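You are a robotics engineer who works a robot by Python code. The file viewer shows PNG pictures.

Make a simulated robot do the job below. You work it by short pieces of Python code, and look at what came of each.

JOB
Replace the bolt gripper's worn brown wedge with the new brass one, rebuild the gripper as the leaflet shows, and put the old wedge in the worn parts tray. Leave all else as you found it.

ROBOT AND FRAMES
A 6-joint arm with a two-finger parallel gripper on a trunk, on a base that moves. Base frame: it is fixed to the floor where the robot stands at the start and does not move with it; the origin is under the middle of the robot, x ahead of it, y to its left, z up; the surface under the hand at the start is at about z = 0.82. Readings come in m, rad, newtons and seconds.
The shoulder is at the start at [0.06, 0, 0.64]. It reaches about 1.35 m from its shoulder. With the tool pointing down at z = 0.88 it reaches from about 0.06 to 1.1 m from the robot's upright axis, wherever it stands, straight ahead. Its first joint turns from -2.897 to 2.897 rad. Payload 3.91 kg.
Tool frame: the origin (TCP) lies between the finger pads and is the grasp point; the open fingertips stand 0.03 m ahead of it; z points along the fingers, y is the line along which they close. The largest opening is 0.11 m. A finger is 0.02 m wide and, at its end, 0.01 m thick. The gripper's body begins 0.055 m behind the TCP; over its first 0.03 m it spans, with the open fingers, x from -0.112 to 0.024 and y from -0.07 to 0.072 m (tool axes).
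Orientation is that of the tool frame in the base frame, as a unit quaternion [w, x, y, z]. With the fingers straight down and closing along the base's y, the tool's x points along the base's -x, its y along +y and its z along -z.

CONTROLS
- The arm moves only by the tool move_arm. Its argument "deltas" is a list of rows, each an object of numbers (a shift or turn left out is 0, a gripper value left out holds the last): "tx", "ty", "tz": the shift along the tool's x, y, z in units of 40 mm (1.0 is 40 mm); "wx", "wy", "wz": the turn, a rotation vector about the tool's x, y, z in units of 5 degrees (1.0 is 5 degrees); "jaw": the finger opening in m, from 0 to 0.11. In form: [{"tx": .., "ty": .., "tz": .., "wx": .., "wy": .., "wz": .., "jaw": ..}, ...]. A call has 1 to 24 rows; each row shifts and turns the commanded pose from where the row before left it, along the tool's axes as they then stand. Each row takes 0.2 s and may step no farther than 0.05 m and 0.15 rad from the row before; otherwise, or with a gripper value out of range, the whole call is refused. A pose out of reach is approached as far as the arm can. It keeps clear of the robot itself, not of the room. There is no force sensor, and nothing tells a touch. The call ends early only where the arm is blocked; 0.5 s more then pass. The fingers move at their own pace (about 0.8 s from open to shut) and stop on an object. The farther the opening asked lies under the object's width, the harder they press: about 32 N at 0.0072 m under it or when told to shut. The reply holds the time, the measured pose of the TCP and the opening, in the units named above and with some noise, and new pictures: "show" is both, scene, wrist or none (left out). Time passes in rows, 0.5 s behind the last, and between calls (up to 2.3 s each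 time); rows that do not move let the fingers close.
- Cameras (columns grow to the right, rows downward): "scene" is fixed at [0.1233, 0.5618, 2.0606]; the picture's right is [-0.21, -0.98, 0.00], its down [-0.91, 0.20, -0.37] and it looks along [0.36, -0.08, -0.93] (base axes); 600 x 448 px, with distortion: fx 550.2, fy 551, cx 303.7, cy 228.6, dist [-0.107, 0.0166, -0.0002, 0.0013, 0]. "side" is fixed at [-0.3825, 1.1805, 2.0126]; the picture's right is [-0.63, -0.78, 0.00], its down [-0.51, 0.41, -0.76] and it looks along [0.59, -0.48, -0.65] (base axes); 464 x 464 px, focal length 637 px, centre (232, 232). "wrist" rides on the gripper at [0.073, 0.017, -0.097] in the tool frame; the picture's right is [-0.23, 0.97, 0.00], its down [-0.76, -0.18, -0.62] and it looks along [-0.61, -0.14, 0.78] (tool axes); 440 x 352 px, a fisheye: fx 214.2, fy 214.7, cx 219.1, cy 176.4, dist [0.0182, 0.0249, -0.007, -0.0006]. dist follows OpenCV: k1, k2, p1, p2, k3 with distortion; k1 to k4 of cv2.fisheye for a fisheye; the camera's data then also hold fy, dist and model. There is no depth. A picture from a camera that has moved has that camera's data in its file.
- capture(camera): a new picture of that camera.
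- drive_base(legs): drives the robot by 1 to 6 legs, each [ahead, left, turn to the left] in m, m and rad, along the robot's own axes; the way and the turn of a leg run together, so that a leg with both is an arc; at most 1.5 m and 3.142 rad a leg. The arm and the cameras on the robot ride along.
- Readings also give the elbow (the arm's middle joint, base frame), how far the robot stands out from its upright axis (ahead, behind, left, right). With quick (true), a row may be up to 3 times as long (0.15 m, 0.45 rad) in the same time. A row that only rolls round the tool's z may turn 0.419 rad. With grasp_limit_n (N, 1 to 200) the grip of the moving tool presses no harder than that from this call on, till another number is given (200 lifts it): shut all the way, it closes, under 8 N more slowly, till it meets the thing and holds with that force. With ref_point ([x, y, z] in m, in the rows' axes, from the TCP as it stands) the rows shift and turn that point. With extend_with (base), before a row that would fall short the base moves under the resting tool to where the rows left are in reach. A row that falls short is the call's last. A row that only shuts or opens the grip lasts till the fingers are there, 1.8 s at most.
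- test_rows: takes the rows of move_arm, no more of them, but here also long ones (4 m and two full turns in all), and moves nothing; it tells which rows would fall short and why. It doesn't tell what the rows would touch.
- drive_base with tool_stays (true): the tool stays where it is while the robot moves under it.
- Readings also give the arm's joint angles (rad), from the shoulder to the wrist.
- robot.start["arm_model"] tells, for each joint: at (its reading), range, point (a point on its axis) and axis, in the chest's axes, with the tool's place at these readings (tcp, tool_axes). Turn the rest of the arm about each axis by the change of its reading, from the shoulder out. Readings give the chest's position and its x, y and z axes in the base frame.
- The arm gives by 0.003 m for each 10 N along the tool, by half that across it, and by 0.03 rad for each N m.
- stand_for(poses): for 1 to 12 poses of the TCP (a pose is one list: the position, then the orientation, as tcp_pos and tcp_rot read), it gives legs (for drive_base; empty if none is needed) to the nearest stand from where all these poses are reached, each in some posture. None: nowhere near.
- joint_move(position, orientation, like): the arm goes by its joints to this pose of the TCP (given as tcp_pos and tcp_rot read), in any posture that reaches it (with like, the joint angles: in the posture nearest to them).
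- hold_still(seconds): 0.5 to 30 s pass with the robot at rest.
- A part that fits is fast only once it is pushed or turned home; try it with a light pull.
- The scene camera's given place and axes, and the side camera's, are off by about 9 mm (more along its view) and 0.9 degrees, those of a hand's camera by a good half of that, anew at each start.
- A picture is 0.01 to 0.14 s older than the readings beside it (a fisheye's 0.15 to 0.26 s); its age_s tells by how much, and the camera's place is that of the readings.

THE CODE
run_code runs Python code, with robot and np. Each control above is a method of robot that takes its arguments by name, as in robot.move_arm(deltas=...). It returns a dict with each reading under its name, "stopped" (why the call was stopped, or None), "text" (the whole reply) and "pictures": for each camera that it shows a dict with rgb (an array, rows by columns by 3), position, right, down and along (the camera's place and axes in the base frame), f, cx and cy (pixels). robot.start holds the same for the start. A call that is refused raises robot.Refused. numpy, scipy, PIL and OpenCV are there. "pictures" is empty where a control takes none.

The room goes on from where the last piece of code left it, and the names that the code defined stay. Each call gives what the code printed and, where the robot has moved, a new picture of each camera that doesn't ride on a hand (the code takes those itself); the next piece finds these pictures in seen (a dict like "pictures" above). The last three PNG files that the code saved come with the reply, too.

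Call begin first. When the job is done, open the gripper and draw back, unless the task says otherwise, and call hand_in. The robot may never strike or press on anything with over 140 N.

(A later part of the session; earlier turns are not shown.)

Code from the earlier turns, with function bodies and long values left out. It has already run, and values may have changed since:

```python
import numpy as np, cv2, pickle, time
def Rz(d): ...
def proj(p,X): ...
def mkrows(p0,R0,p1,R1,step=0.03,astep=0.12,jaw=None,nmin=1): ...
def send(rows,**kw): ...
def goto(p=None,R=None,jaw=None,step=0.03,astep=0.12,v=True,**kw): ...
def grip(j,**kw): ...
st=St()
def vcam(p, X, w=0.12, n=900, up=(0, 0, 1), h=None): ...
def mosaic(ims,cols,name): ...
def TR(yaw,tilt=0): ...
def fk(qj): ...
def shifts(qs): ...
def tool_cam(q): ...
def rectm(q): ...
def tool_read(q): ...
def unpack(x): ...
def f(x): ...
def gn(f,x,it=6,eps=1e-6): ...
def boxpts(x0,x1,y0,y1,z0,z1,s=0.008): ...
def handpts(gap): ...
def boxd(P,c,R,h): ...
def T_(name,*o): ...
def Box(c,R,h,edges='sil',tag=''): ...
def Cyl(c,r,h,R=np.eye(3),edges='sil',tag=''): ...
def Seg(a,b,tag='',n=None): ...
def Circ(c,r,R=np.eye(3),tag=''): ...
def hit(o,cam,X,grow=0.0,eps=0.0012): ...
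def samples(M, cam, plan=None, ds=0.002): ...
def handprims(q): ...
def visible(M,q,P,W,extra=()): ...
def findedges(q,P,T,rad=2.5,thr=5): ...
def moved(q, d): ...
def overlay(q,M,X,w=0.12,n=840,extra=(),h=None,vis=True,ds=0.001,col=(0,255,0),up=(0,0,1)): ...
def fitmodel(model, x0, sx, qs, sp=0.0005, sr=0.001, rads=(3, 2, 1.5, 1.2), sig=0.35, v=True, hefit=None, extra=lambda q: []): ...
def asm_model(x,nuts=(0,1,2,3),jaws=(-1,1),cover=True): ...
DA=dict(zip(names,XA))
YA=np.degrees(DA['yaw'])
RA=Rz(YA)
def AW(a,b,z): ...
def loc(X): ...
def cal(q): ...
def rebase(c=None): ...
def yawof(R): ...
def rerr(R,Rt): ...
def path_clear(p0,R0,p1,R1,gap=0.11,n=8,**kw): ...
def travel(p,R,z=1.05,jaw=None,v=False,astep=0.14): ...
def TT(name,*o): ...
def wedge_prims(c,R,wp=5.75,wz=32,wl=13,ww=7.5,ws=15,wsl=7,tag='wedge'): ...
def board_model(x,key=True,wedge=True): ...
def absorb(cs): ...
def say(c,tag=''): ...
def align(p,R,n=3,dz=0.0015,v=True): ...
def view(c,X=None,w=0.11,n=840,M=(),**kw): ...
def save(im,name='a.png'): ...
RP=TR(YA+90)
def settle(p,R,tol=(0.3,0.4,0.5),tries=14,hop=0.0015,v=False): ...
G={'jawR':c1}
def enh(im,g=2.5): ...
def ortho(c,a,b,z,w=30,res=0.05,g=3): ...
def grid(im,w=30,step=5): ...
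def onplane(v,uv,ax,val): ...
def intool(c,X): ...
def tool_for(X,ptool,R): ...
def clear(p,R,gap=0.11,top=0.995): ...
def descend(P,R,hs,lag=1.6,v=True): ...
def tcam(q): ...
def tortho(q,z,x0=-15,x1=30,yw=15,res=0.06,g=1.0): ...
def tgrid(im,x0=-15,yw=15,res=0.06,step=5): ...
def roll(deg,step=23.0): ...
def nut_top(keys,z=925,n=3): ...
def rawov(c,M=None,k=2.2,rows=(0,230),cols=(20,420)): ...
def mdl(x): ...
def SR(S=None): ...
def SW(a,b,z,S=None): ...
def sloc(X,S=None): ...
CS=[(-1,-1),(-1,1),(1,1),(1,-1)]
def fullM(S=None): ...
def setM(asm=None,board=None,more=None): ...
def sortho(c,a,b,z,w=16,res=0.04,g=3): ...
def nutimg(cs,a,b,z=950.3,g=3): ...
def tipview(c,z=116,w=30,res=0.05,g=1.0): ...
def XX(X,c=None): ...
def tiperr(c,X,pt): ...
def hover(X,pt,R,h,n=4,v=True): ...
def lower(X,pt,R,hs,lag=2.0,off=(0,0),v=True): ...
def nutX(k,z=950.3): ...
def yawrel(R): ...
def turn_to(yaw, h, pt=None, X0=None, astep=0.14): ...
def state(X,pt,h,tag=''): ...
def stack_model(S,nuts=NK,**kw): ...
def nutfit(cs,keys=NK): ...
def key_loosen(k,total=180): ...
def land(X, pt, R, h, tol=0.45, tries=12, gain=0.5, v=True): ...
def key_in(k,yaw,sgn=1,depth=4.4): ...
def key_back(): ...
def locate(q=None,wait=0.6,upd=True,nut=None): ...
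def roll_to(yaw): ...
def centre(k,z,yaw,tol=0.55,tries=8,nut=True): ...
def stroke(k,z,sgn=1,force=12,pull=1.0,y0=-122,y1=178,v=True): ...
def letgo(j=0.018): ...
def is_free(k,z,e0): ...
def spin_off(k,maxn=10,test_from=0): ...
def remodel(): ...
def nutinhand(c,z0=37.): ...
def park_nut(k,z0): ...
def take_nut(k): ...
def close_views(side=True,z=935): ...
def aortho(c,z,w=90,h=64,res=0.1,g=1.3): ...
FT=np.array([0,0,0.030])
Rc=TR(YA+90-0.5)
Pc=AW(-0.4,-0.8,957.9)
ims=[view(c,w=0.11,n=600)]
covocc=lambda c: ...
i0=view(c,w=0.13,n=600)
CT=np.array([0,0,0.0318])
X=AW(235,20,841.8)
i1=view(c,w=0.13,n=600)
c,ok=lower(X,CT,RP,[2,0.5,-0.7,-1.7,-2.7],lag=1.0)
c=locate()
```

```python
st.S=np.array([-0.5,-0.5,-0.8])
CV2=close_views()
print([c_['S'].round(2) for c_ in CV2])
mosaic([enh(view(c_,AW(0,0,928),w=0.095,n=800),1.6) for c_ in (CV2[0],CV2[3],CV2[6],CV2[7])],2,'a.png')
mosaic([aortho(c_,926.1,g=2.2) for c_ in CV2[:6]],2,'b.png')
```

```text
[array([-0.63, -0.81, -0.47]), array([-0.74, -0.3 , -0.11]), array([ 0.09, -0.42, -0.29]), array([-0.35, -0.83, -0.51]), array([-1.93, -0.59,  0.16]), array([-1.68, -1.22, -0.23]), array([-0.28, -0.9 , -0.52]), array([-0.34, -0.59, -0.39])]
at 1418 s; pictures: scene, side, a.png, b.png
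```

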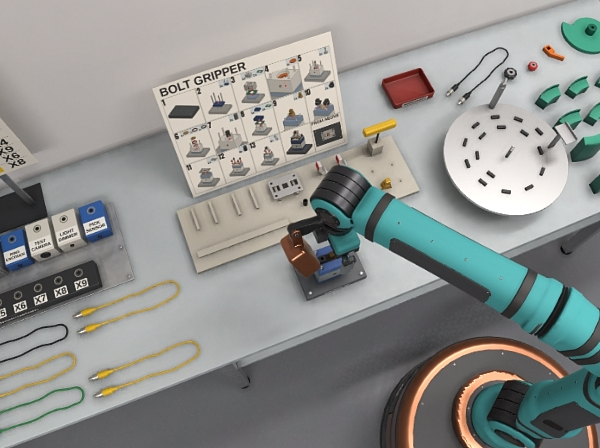

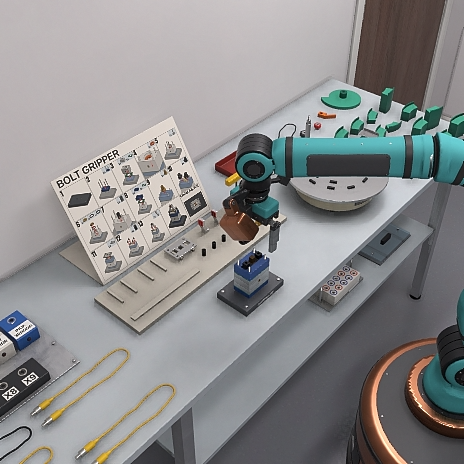

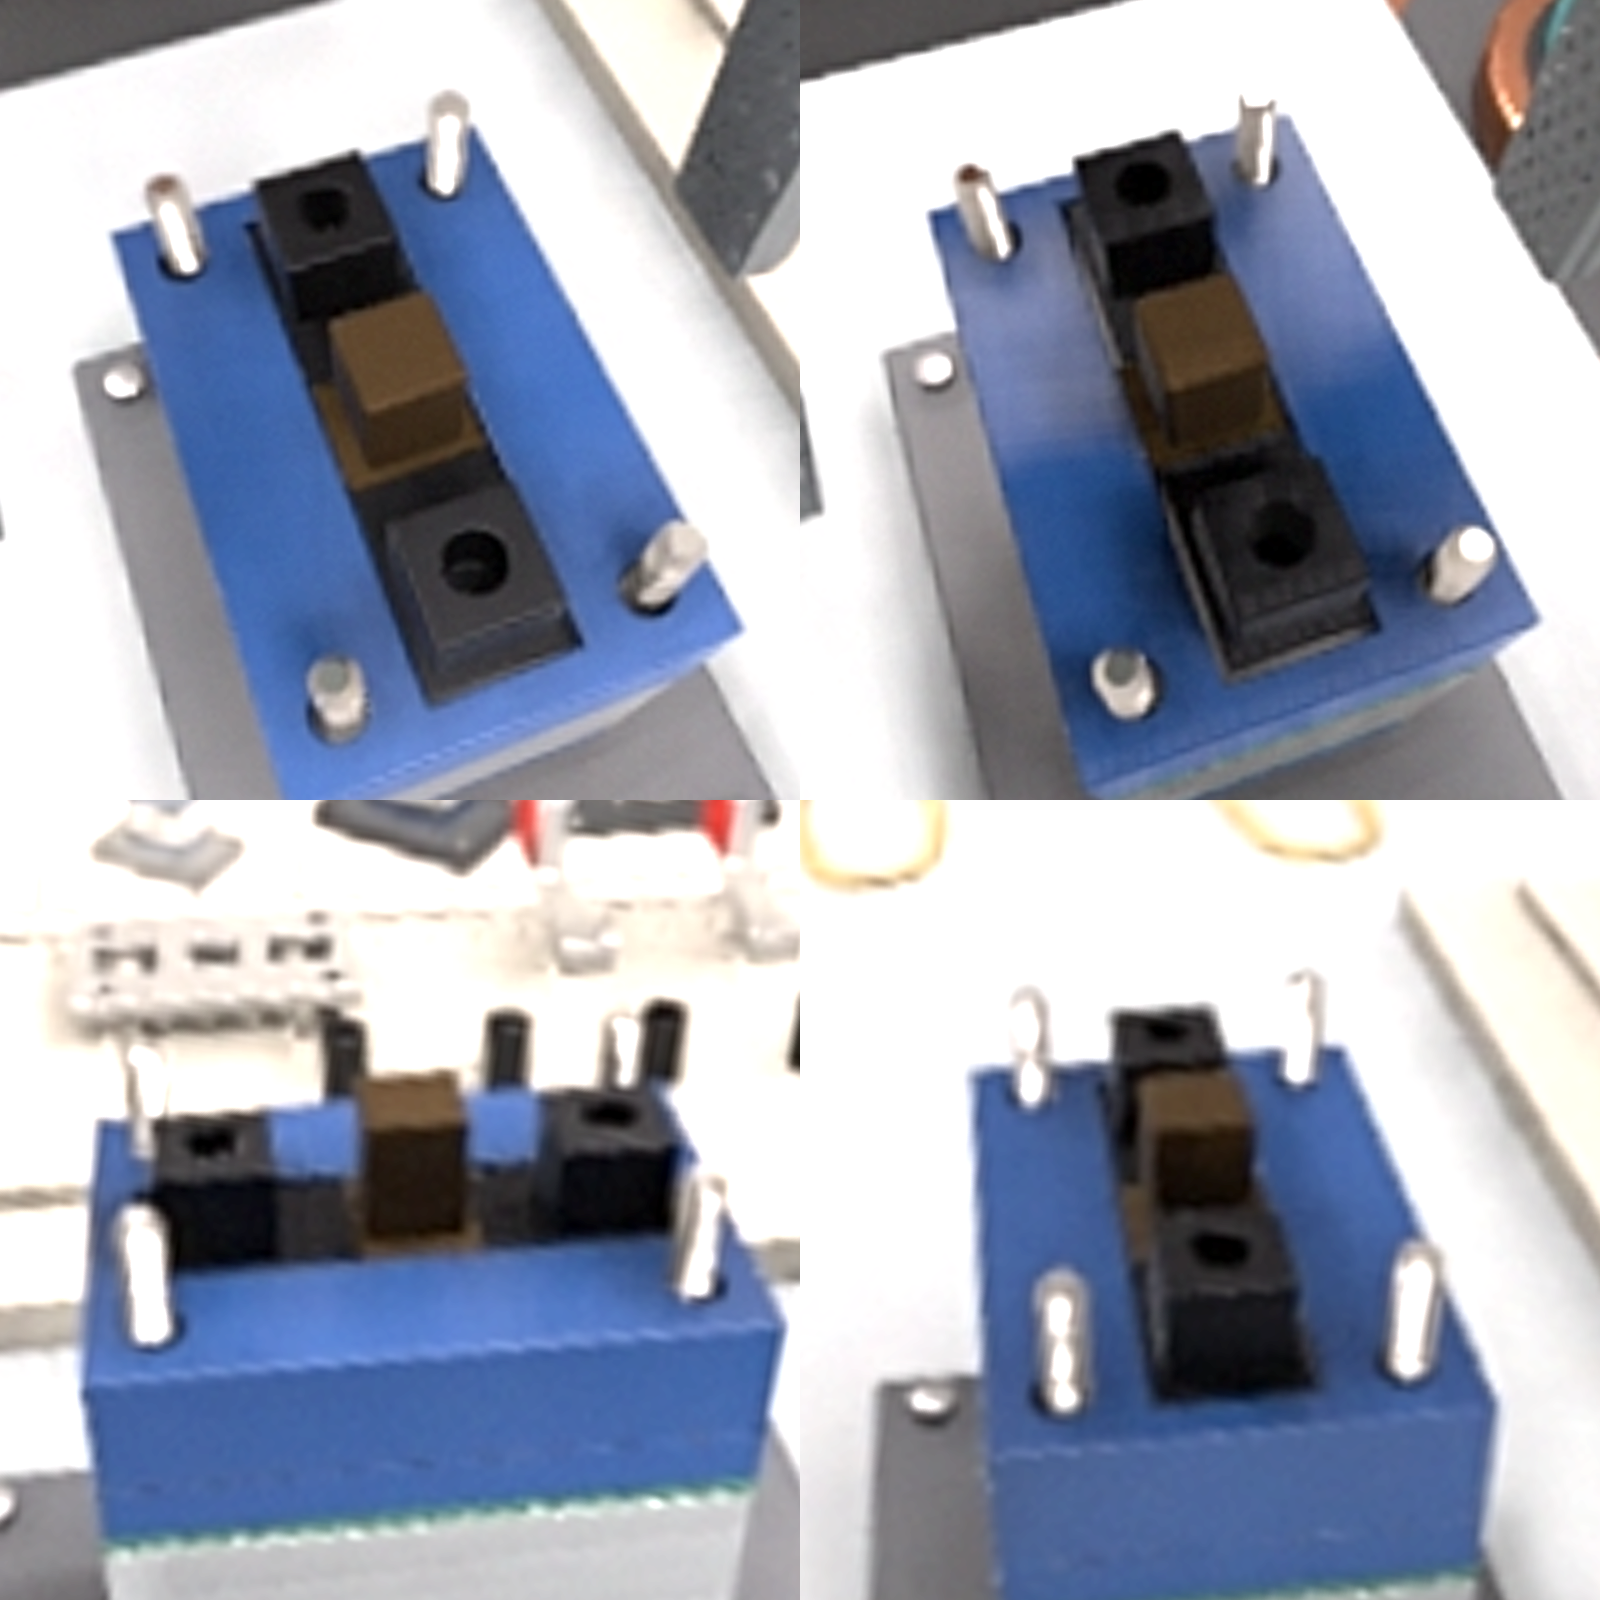

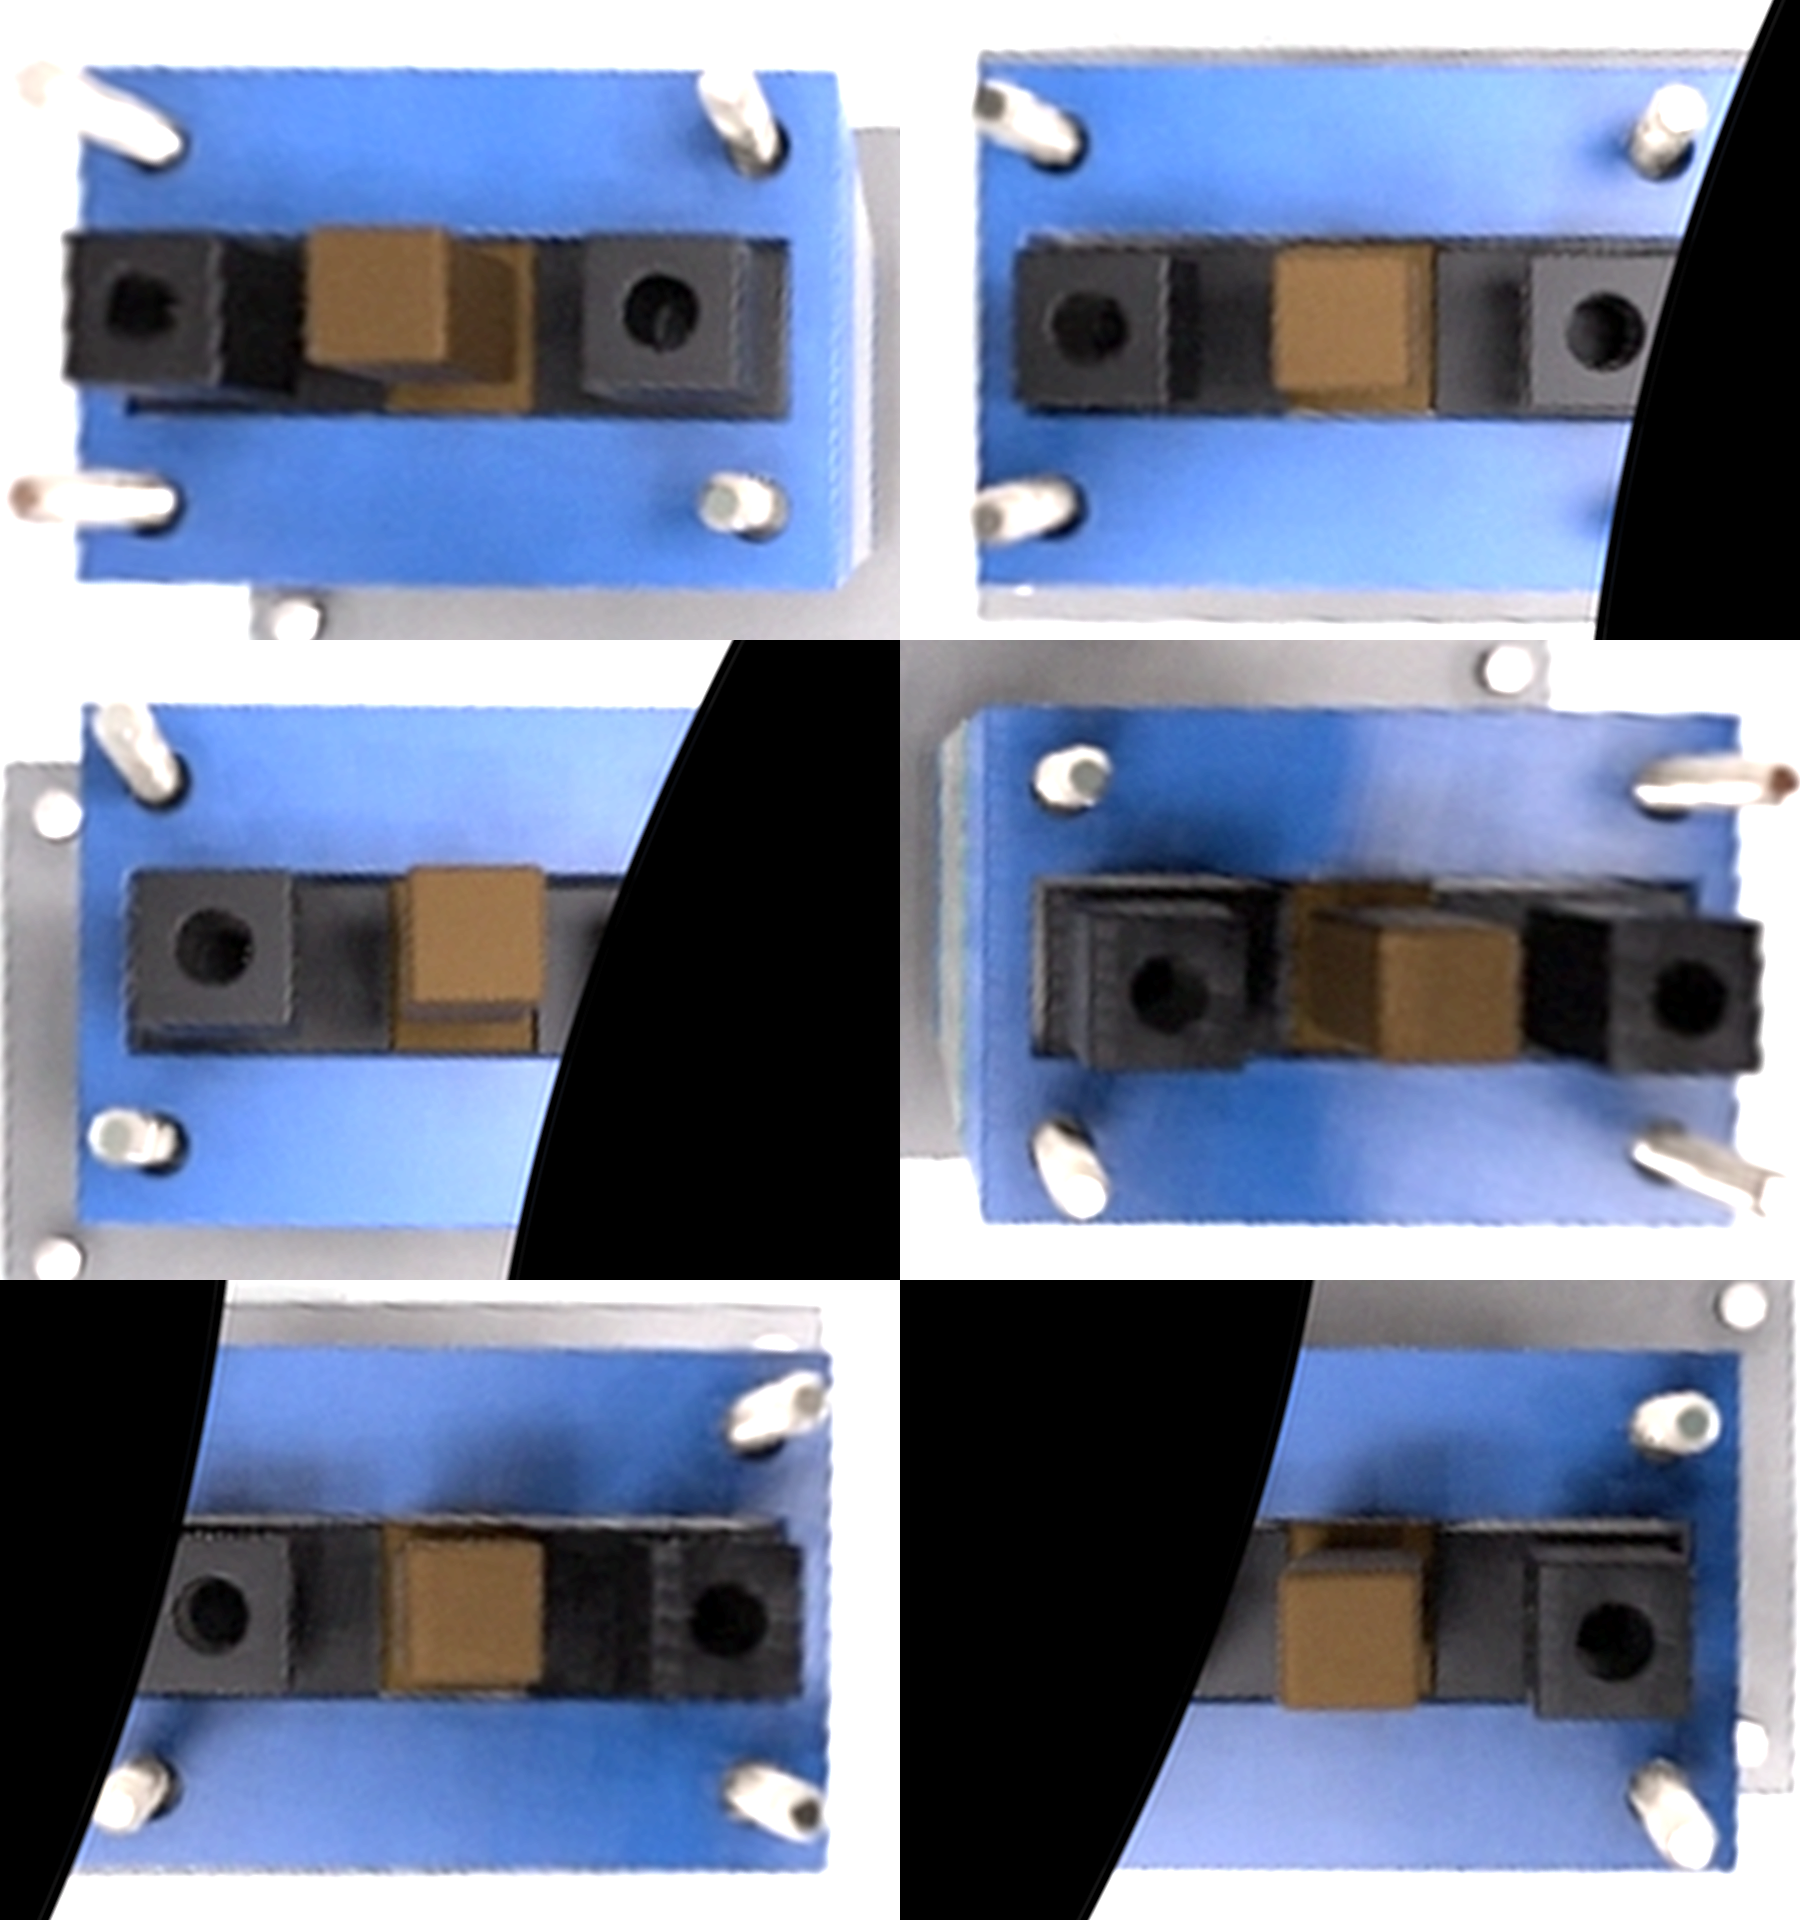

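```python
dn='Sa Sb Sy ha hb z3 sa sb Ra Rb Ry rr rz Rsa Rsb Lsa Lsb bw bl bz hr Wa Wb Wy wp wz'.split()
xd=np.array([-.4,-.8,-.5,25.55,37.7,926.1,8.85,33,0,-.3,-.5,2.5,939,0,-23.5,0,23.5,7,7,938.2,3.1,0,0,0,5.9,942.5])
def open_model(d,S,parts=('R','L','W'),rods=True):
    R=SR(S); Wp=lambda a,b,z:SW(a,b,z,S); ha,hb=d['ha'],d['hb']
    M=[Box(AW(0,0,830.47),RA,[DA['pa'],DA['pb'],.01],'top','plate'),Box(Wp(0,0,870.5),R,np.array([ha+.3,hb+.3,30])/1000,None,'low')]
    M.append(Box(Wp(0,0,(900.7+d['z3'])/2),R,np.array([ha,hb,(d['z3']-900.7)/2])/1000,'sil','hull'))
    for i in range(4):
        (a0,b0),(a1,b1)=CS[i],CS[(i+1)%4]
        M.append(Seg(Wp(a0*d['sa'],b0*d['sb'],d['z3']),Wp(a1*d['sa'],b1*d['sb'],d['z3']),'slot'))
    SRod=(d['Ra'],d['Rb'],d['Ry'])
    for sa,sb in CS: M.append(Cyl(SW(sa*17.91,sb*29.89,d['z3'],SRod),d['rr']/1000,(d['rz']-d['z3'])/1000,edges='bot' if rods else None,tag='rod'))
    for p_ in 'RL':
        if p_ in parts:
            M.append(Box(Wp(d[p_+'sa'],d[p_+'sb'],(d['bz']+926)/2),R,np.array([d['bw'],d['bl'],(d['bz']-926)/2])/1000,'nobot','boss'))
            M.append(Circ(Wp(d[p_+'sa'],d[p_+'sb'],d['bz']),d['hr']/1000))
    if 'W' in parts: M.append(Box(Wp(d['Wa'],d['Wb'],(d['wz']+926)/2),R@Rz(d['Wy']),np.array([d['wp'],d['wp'],(d['wz']-926)/2])/1000,'nobot','post'))
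    return M
def om(x,**kw): d=dict(zip(dn,x)); return open_model(d,x[:3],**kw)+st.BM+list(st.more)
sd_=np.ones(len(dn))*0.7; sd_[3:6]=0.15
FD=fitmodel(om,xd,sd_,[cal(st.pics[c_['id']]) for c_ in CV2],rads=(4,3,2,1.5,1.2))
DD=dict(zip(dn,FD['x'])); print({n:(round(float(a),2),round(float(b),2)) for n,a,b in zip(dn,FD['x'],FD['sx'])}); print(np.round(FD['d']*1000,2))
Mo=om(FD['x'])
mosaic([overlay(FD['cams'][i],Mo,AW(0,0,928),0.095,800,col=(255,255,0)) for i in (0,3,6,1)],2,'a.png')
```

```text
n 5977 mad px 0.14
{'Sa': (-0.72, 0.04), 'Sb': (-0.88, 0.05), 'Sy': (-0.39, 0.04), 'ha': (25.85, 0.03), 'hb': (37.7, 0.03), 'z3': (926.89, 0.07), 'sa': (9.14, 0.02), 'sb': (33.31, 0.1), 'Ra': (0.01, 0.04), 'Rb': (-0.37, 0.05), 'Ry': (-0.38, 0.04), 'rr': (2.37, 0.02), 'rz': (939.0, 0.7), 'Rsa': (-0.58, 0.05), 'Rsb': (-23.38, 0.06), 'Lsa': (-0.43, 0.05), 'Lsb': (22.57, 0.07), 'bw': (6.92, 0.04), 'bl': (6.77, 0.06), 'bz': (938.75, 0.1), 'hr': (3.37, 0.04), 'Wa': (0.13, 0.05), 'Wb': (-0.23, 0.07), 'Wy': (-0.22, 0.52), 'wp': (5.86, 0.05), 'wz': (942.62, 0.17)}
[[ 0.22  0.28  0.47 -1.73  1.15 -0.41]
 [-0.27 -0.36  0.42 -0.26  1.45 -0.85]
 [ 0.25 -0.51  0.4  -0.9   1.03 -1.23]
 [-0.51 -0.08  1.05 -0.01  0.7  -0.15]
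 [-0.44 -0.15  0.81  0.52  1.93 -0.11]
 [-0.4   0.77  0.36 -0.37 -0.54 -0.94]
 [ 0.56 -0.9   0.8  -0.09 -1.9   0.68]
 [ 0.29 -0.5   1.54  0.74  0.81  0.6 ]]
at 1418 s; pictures: a.png
```

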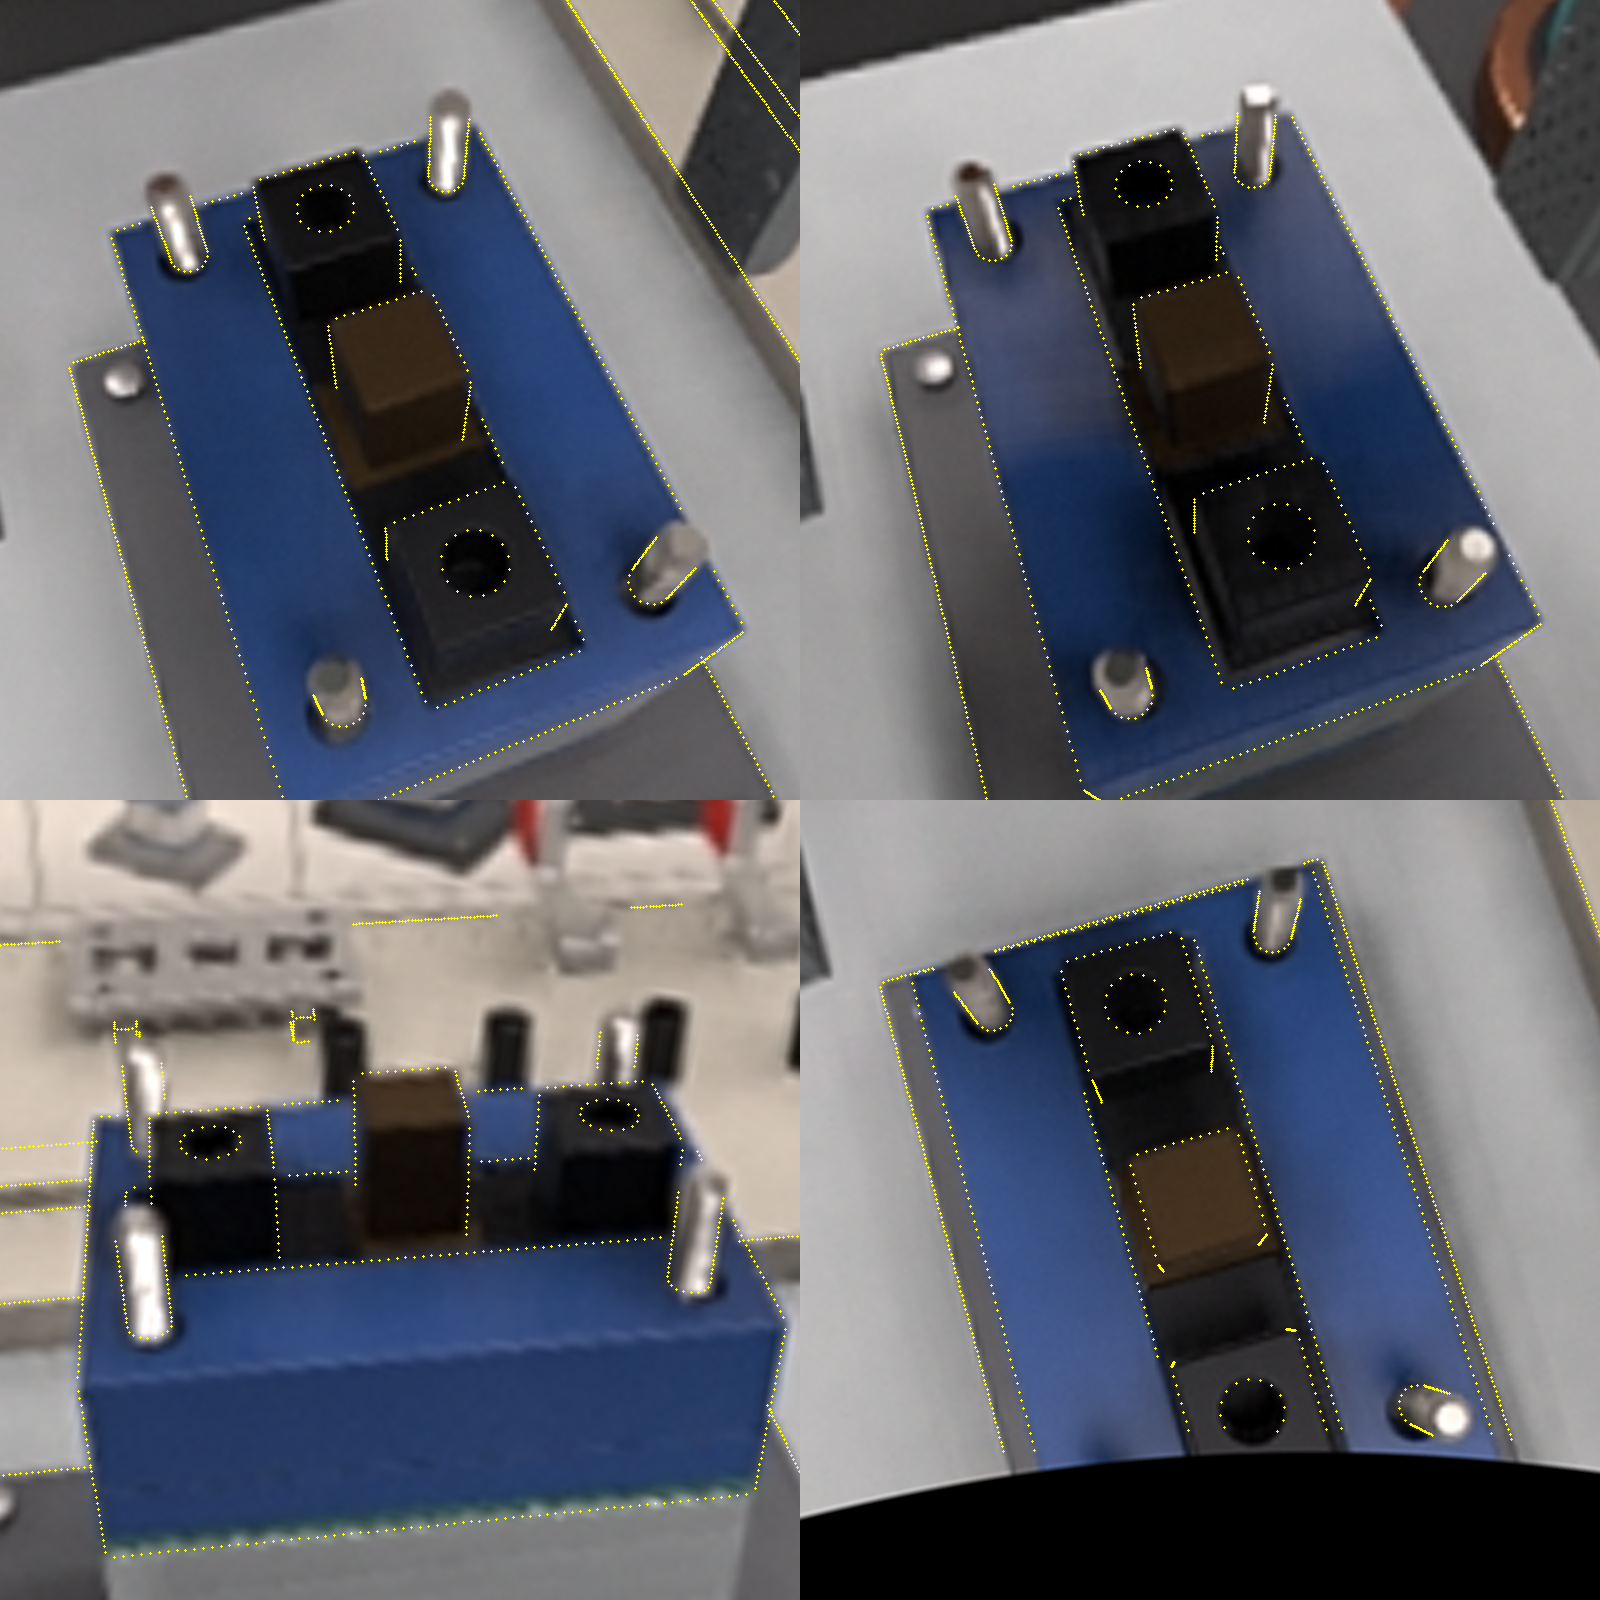

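```python
st.mode='open'; st.parts=['R','L','W']; st.S=FD['x'][:3].copy()
def fullM(S=None):
    S=st.S if S is None else S
    if st.mode=='open': return open_model(DD,S,st.parts)+st.BM+list(st.more)
    return stack_model(S,**st.asm)+st.BM+list(st.more)
remodel()
def settleX(X,pt,R,tol=(0.35,0.45,0.5),tries=14):
    st.X0=XX(X)
    for i in range(tries):
        P=tool_for(st.X0,pt,R)
        if i: send(mkrows(st.p,st.R,P+[0,0,0.0015],R)+mkrows(P+[0,0,0.0015],R,P,R))
        else: goto(P,R,v=False,step=0.003)
        c=locate(); e=tiperr(c,X,pt)
        if np.all(np.abs(e)<tol): st.p=st.p+RA@e*0.4/1000; break
        st.p=st.p+RA@(e*0.45)/1000
    print('settle(%d)'%(i+1),e.round(2),'rot',np.round(RA.T@rerr(c['tR'],R),2),'S',c['S'].round(2)); return c
ZT=np.zeros(3)
def take_slider(p_):
    s=-1 if p_=='R' else 1; R=TR(YA+st.S[2]-s*90); X=lambda S:SW(DD[p_+'sa']+0.2,s*15.6,959.2,S)
    travel(XX(X)+[0,0,0.025],R,z=1.0,jaw=0.019); send([{'jaw':0.019}])
    c=hover(X,ZT,R,16,2); land(X,ZT,R,14,tol=0.6)
    c,ok=lower(X,ZT,R,[10,6,2],lag=1.6); assert ok
    c=settleX(X,ZT,R); ims=[view(c,w=0.07,n=600)]
    grip(0.0,grasp_limit_n=20); c=locate(); say(c,'closed'); G['sl'+p_]=c; ims.append(view(c,w=0.07,n=600))
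    st.parts.remove(p_); remodel(); st.extra=slocc
    for dz in (2,4,12):
        goto(st.p+[0,0,dz/1000],v=False,step=0.002); c=locate(); say(c,'up')
        if (st.p-c['tp'])[2]>0.0022: raise RuntimeError('stuck')
    ims.append(view(c,w=0.07,n=600))
    goto(st.p+[0,0,0.025],v=False,step=0.005); c=locate(); ims.append(view(c,w=0.07,n=600)); mosaic([enh(i,1.5) for i in ims],2,'a.png')
slocc=lambda c:[Box(c['tp']+c['tR']@[0.004,0,0.040],c['tR'],[0.014,0.009,0.009],None),Box(c['tp']+c['tR']@[0.008,0,0.027],c['tR'],[0.008,0.008,0.008],None)]
take_slider('R')
```

```text
hover mean [-0.17  0.79  1.05] sd [0.23 0.11 0.2 ] rot [ 0.15 -0.14 -0.33] 705 [0.06 0.11 0.13] S [-0.93 -0.89 -0.28]
land(2) [-0.11  0.41  0.1 ]
h 10 tip [-0.48  0.95 10.12] lag 0.1 rot [ 0.11 -0.14 -0.31] gap 19.0 S [-0.93 -0.94 -0.37]
h 6 tip [0.08 0.78 6.09] lag 0.1 rot [ 0.14 -0.12 -0.35] gap 19.0 S [-0.89 -0.87 -0.36]
h 2 tip [0.77 0.57 2.49] lag 0.5 rot [ 0.17 -0.1  -0.35] gap 19.0 S [-0.81 -0.87 -0.42]
settle(12) [ 0.24  0.27 -0.43] rot [ 0.15 -0.13 -0.34] S [-0.83 -0.87 -0.44]
grip cmd [0.4824 0.3956 0.959 ] err mm [-0.13  0.62 -2.13] deg [ 0.1  -0.24 -0.29] gap 0.0134 t 1446.4
closed tcp [ -1.15 -16.17 958.82] cmd [ -1.21 -16.36 959.03] rot [ 0.09 -0.1  -0.34] yaw 89.27 gap 13.3 (664, 0.14)
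up tcp [ -1.16 -15.81 960.22] cmd [ -1.21 -16.36 961.03] rot [ 0.1  -0.1  -0.36] yaw 89.25 gap 13.3 (640, 0.13)
up tcp [ -1.18 -15.47 964.96] cmd [ -1.21 -16.36 965.03] rot [ 0.08 -0.12 -0.37] yaw 89.24 gap 13.3 (646, 0.12)
up tcp [ -0.96 -15.94 976.6 ] cmd [ -1.21 -16.36 977.03] rot [ 0.12 -0.04 -0.36] yaw 89.25 gap 13.3 (669, 0.13)
at 1454 s; pictures: scene, side, a.png
```

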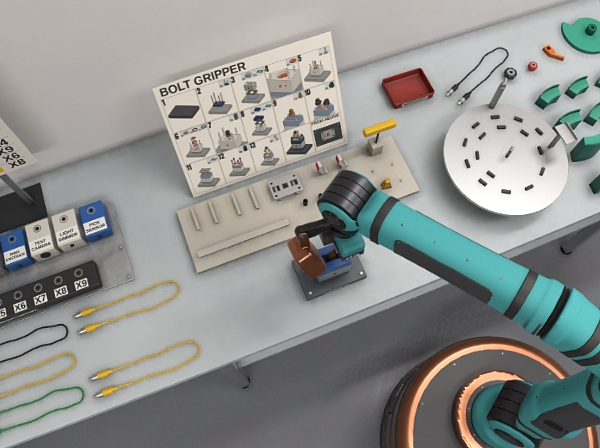

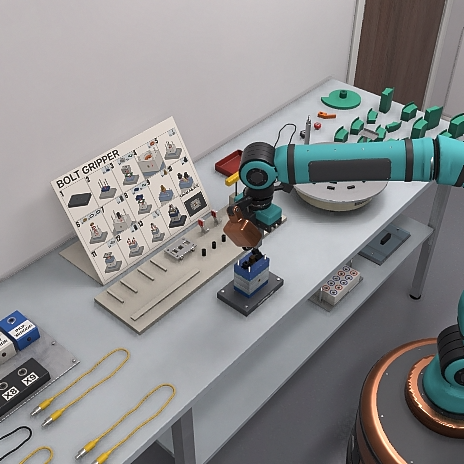

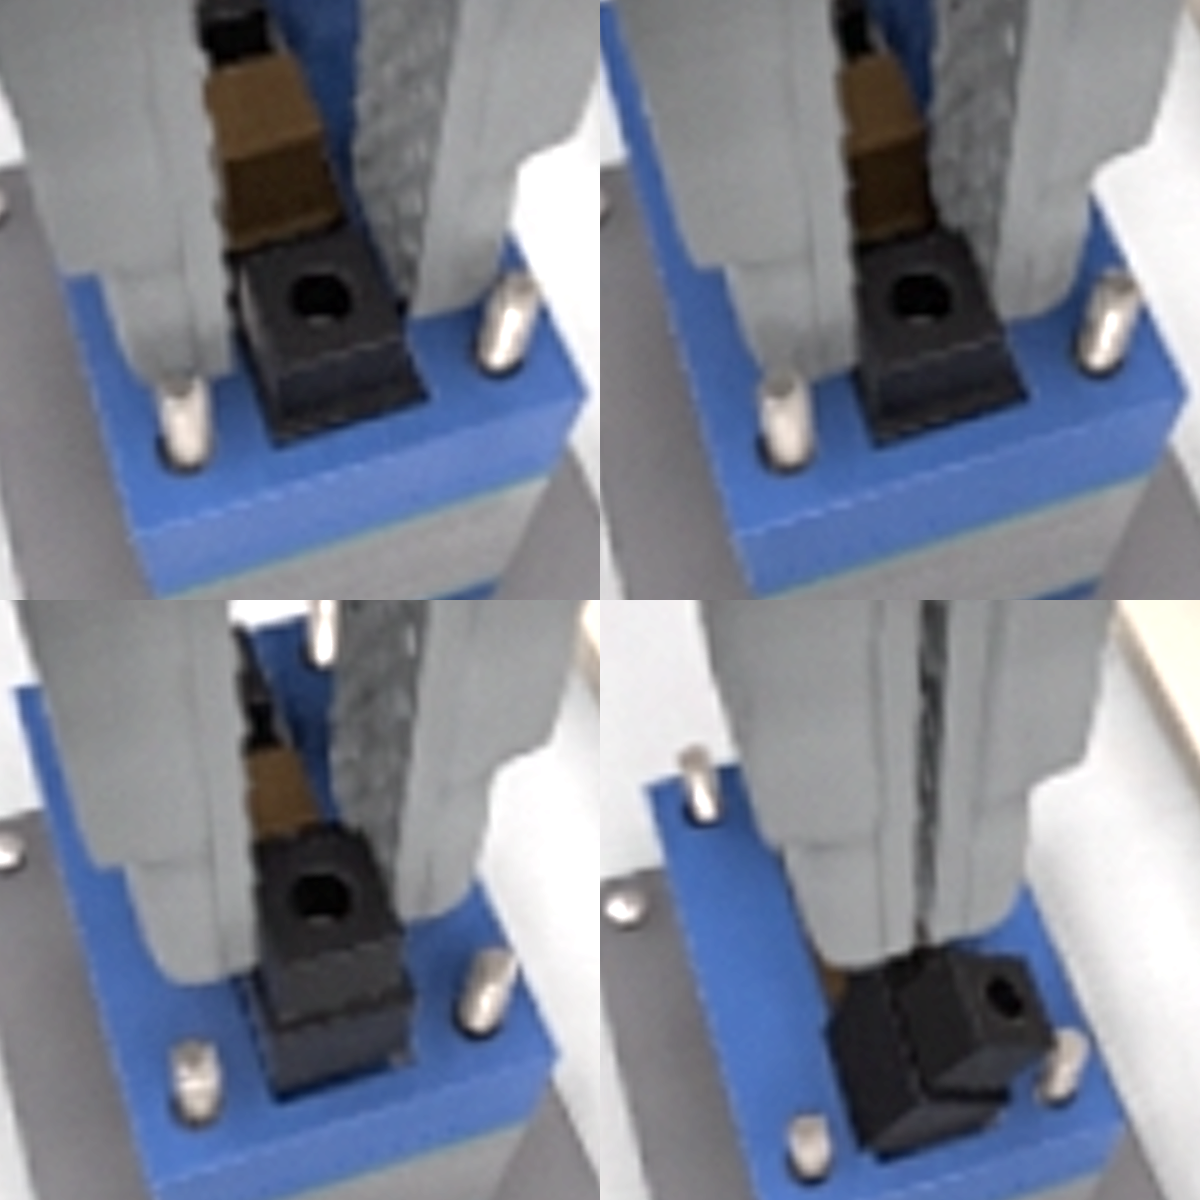

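```python
print(st.last['finger_gap'],loc(st.p))
st.extra=lambda c:[Box(SW(3,-22,940),RA,[0.018,0.018,0.018],None)]
goto(st.p+[0,0,0.02],v=False); send([{'jaw':0.11}],grasp_limit_n=200)
DV=[]
for yaw,tilt,p_ in ((90,0,(3,0,975)),(90,35,(0,-75,995)),(45,35,(-40,-60,995)),(0,35,(-50,-22,995)),(-90,0,(0,-40,975)),(180,25,(40,-22,1000)),(135,30,(35,-60,1000))):
    R=TR(YA+yaw,tilt); print(clear(AW(*p_),R)); travel(AW(*p_),R,z=1.03); DV.append(locate())
goto(st.p+[0,0,0.04],v=False); goto(AW(0,0,1040),RP,v=False)
mosaic([enh(view(c_,AW(0,-20,932),w=0.07,n=600),1.8) for c_ in DV],3,'a.png')
```

```text
0.0003 [  -1.21  -16.36 1002.03]
{'table': 0.11, 'asm': 0.026, 'leaf': 0.252, 'key': 0.241, 'turn': 0.249}
{'table': 0.13, 'asm': 0.04, 'leaf': 0.264, 'key': 0.192, 'turn': 0.138}
{'table': 0.13, 'asm': 0.043, 'leaf': 0.305, 'key': 0.24, 'turn': 0.19}
{'table': 0.13, 'asm': 0.02, 'leaf': 0.348, 'key': 0.285, 'turn': 0.214}
{'table': 0.11, 'asm': 0.029, 'leaf': 0.254, 'key': 0.174, 'turn': 0.163}
{'table': 0.134, 'asm': 0.02, 'leaf': 0.215, 'key': 0.165, 'turn': 0.229}
{'table': 0.134, 'asm': 0.042, 'leaf': 0.24, 'key': 0.145, 'turn': 0.18}
at 1488 s; pictures: scene, side, a.png
```

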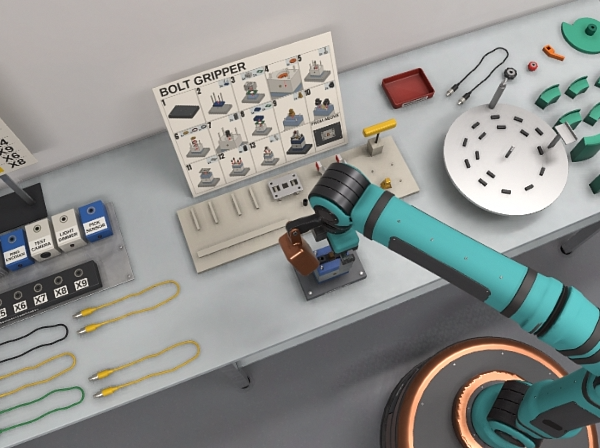

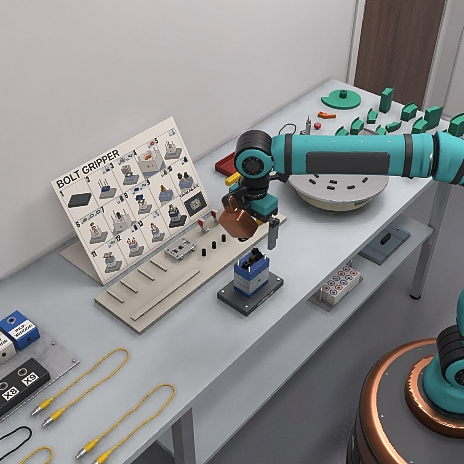

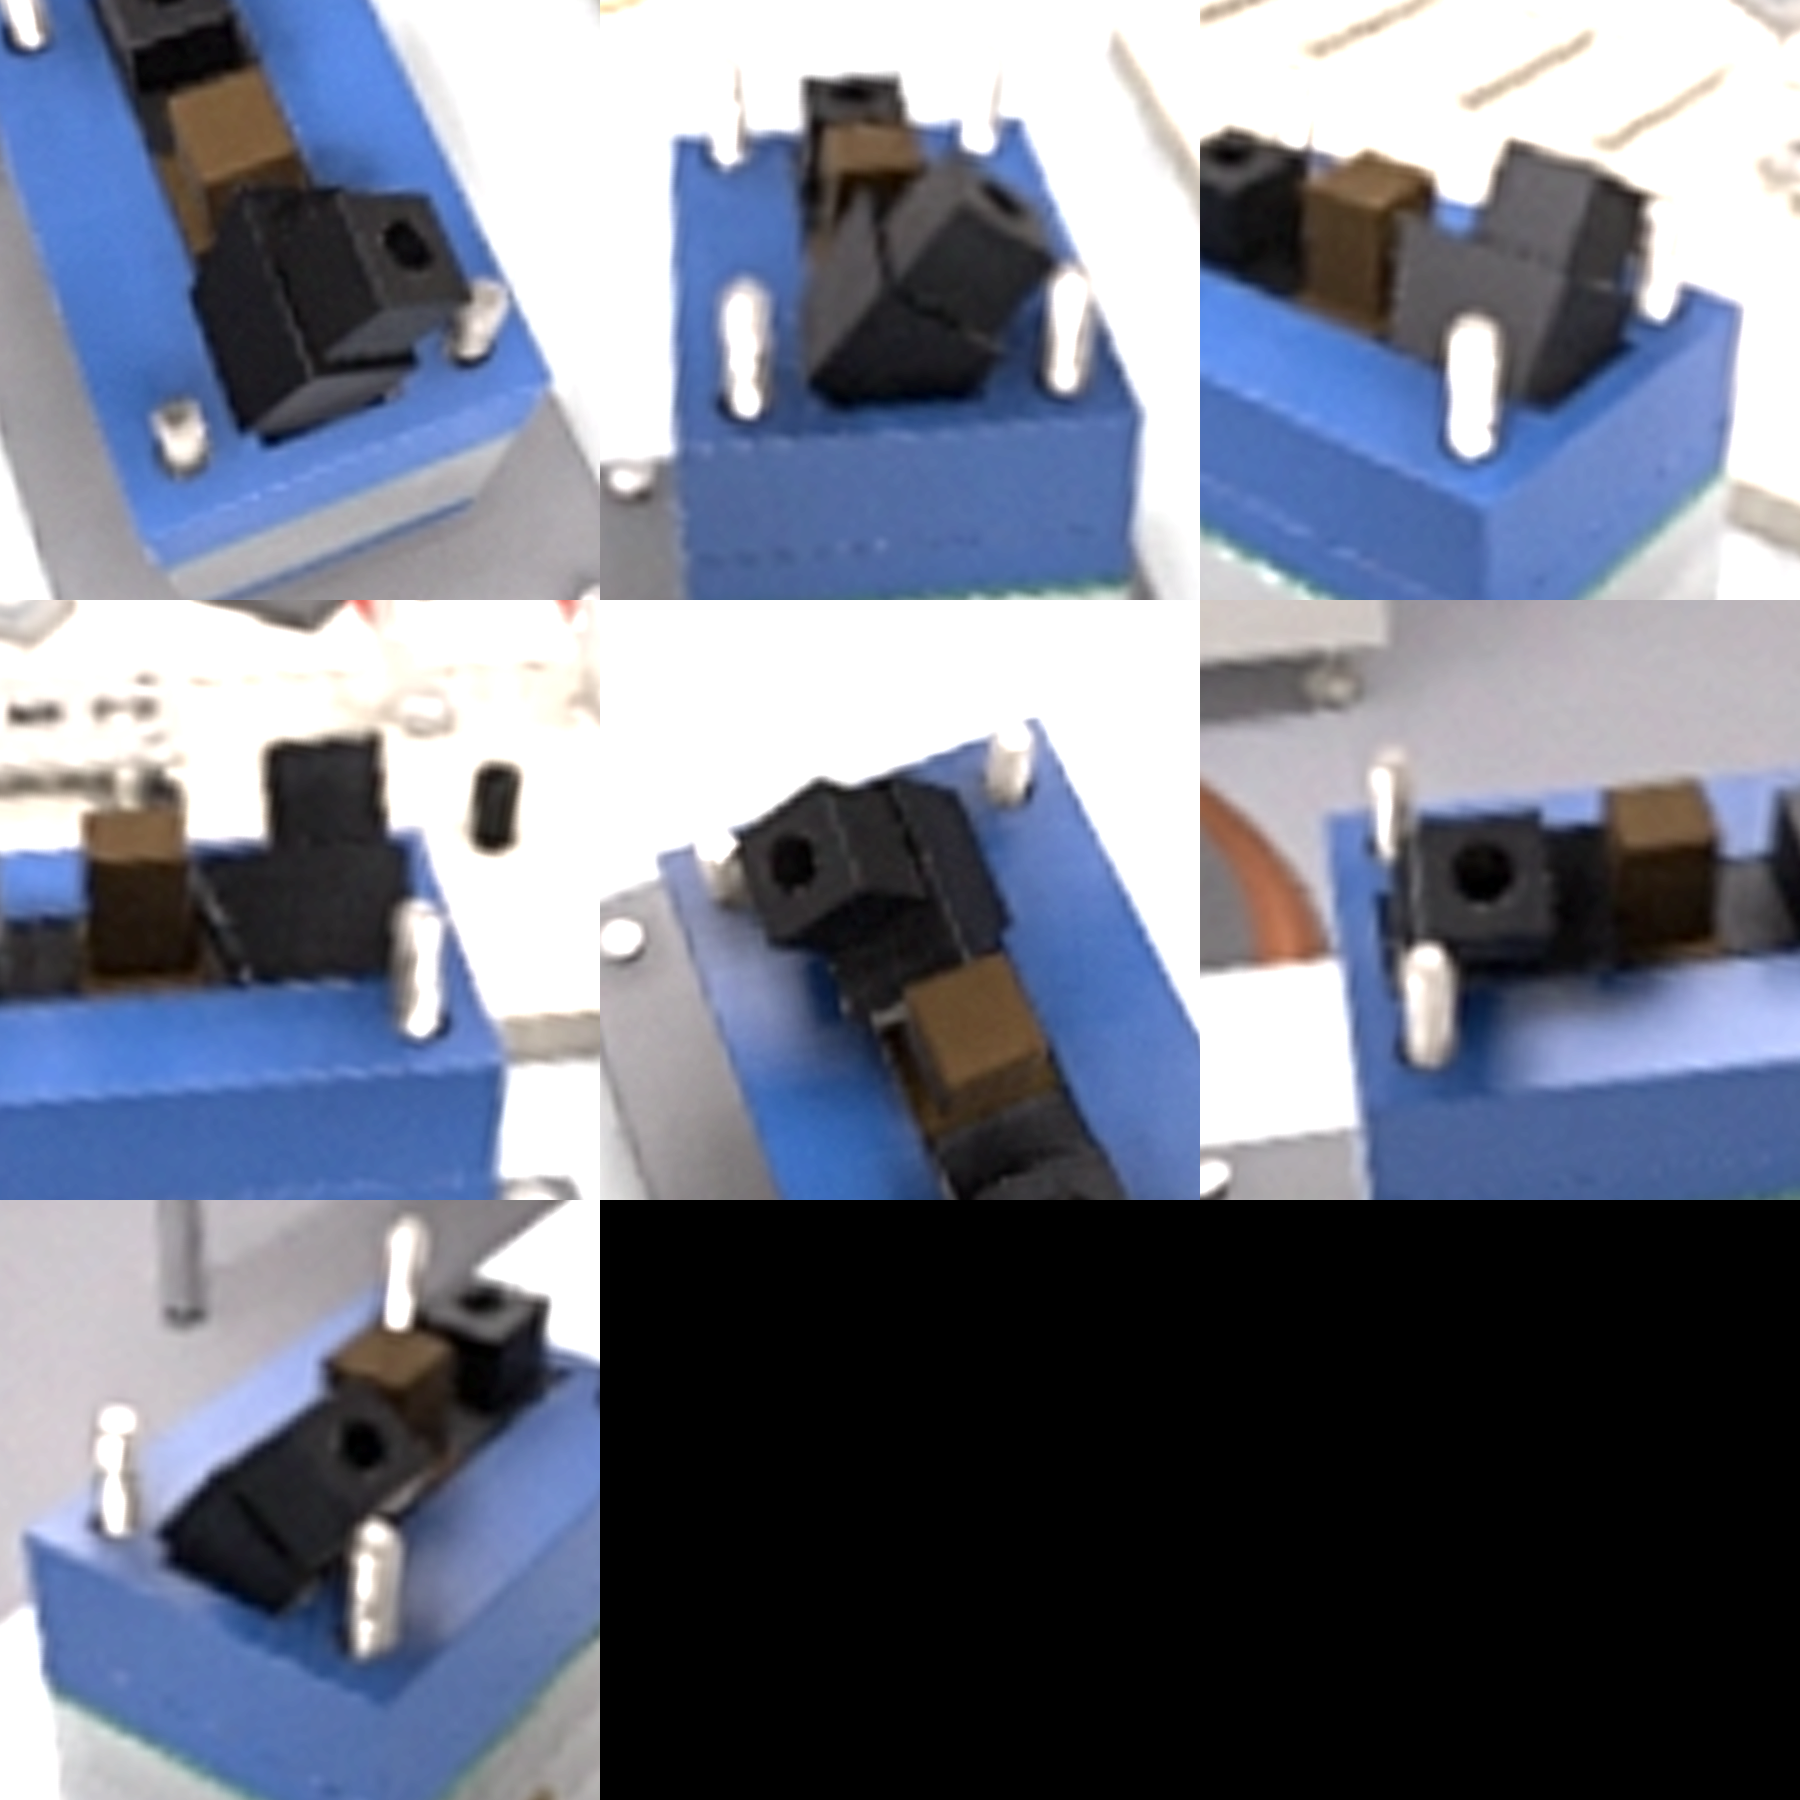

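```python
i0=G['slR']['id']
ims=[]
for q in st.pics[i0-1:i0+5]:
    t=tcam(q); v=vcam(t,[0.008,0,0.030],0.04,600,up=(0,0,-1)); im=enh(v['rgb'],2.2)
    for sy in(-1,1):
        for x in (-0.01,0,0.01):
            for z in (0.02,0.03):
                u=proj(v,[x,sy*q['gap']/2,z])[0]; cv2.circle(im,(int(u[0]),int(u[1])),3,(255,0,0),-1)
    ims.append(im); print(q['gap'],q['q'])
mosaic(ims,3,'a.png')
```

```text
0.019 [-0.756, -0.028, 0.0, 1.808, 0.0, 1.353, -0.967]
0.0133 [-0.756, -0.028, 0.0, 1.808, 0.0, 1.354, -0.965]
0.0133 [-0.756, -0.028, 0.0, 1.806, 0.0, 1.356, -0.965]
0.0133 [-0.757, -0.028, 0.0, 1.798, 0.0, 1.365, -0.965]
0.0133 [-0.756, -0.03, 0.0, 1.778, 0.0, 1.388, -0.967]
0.0003 [-0.756, -0.033, 0.0, 1.735, 0.0, 1.435, -0.967]
at 1488 s; pictures: a.png
```

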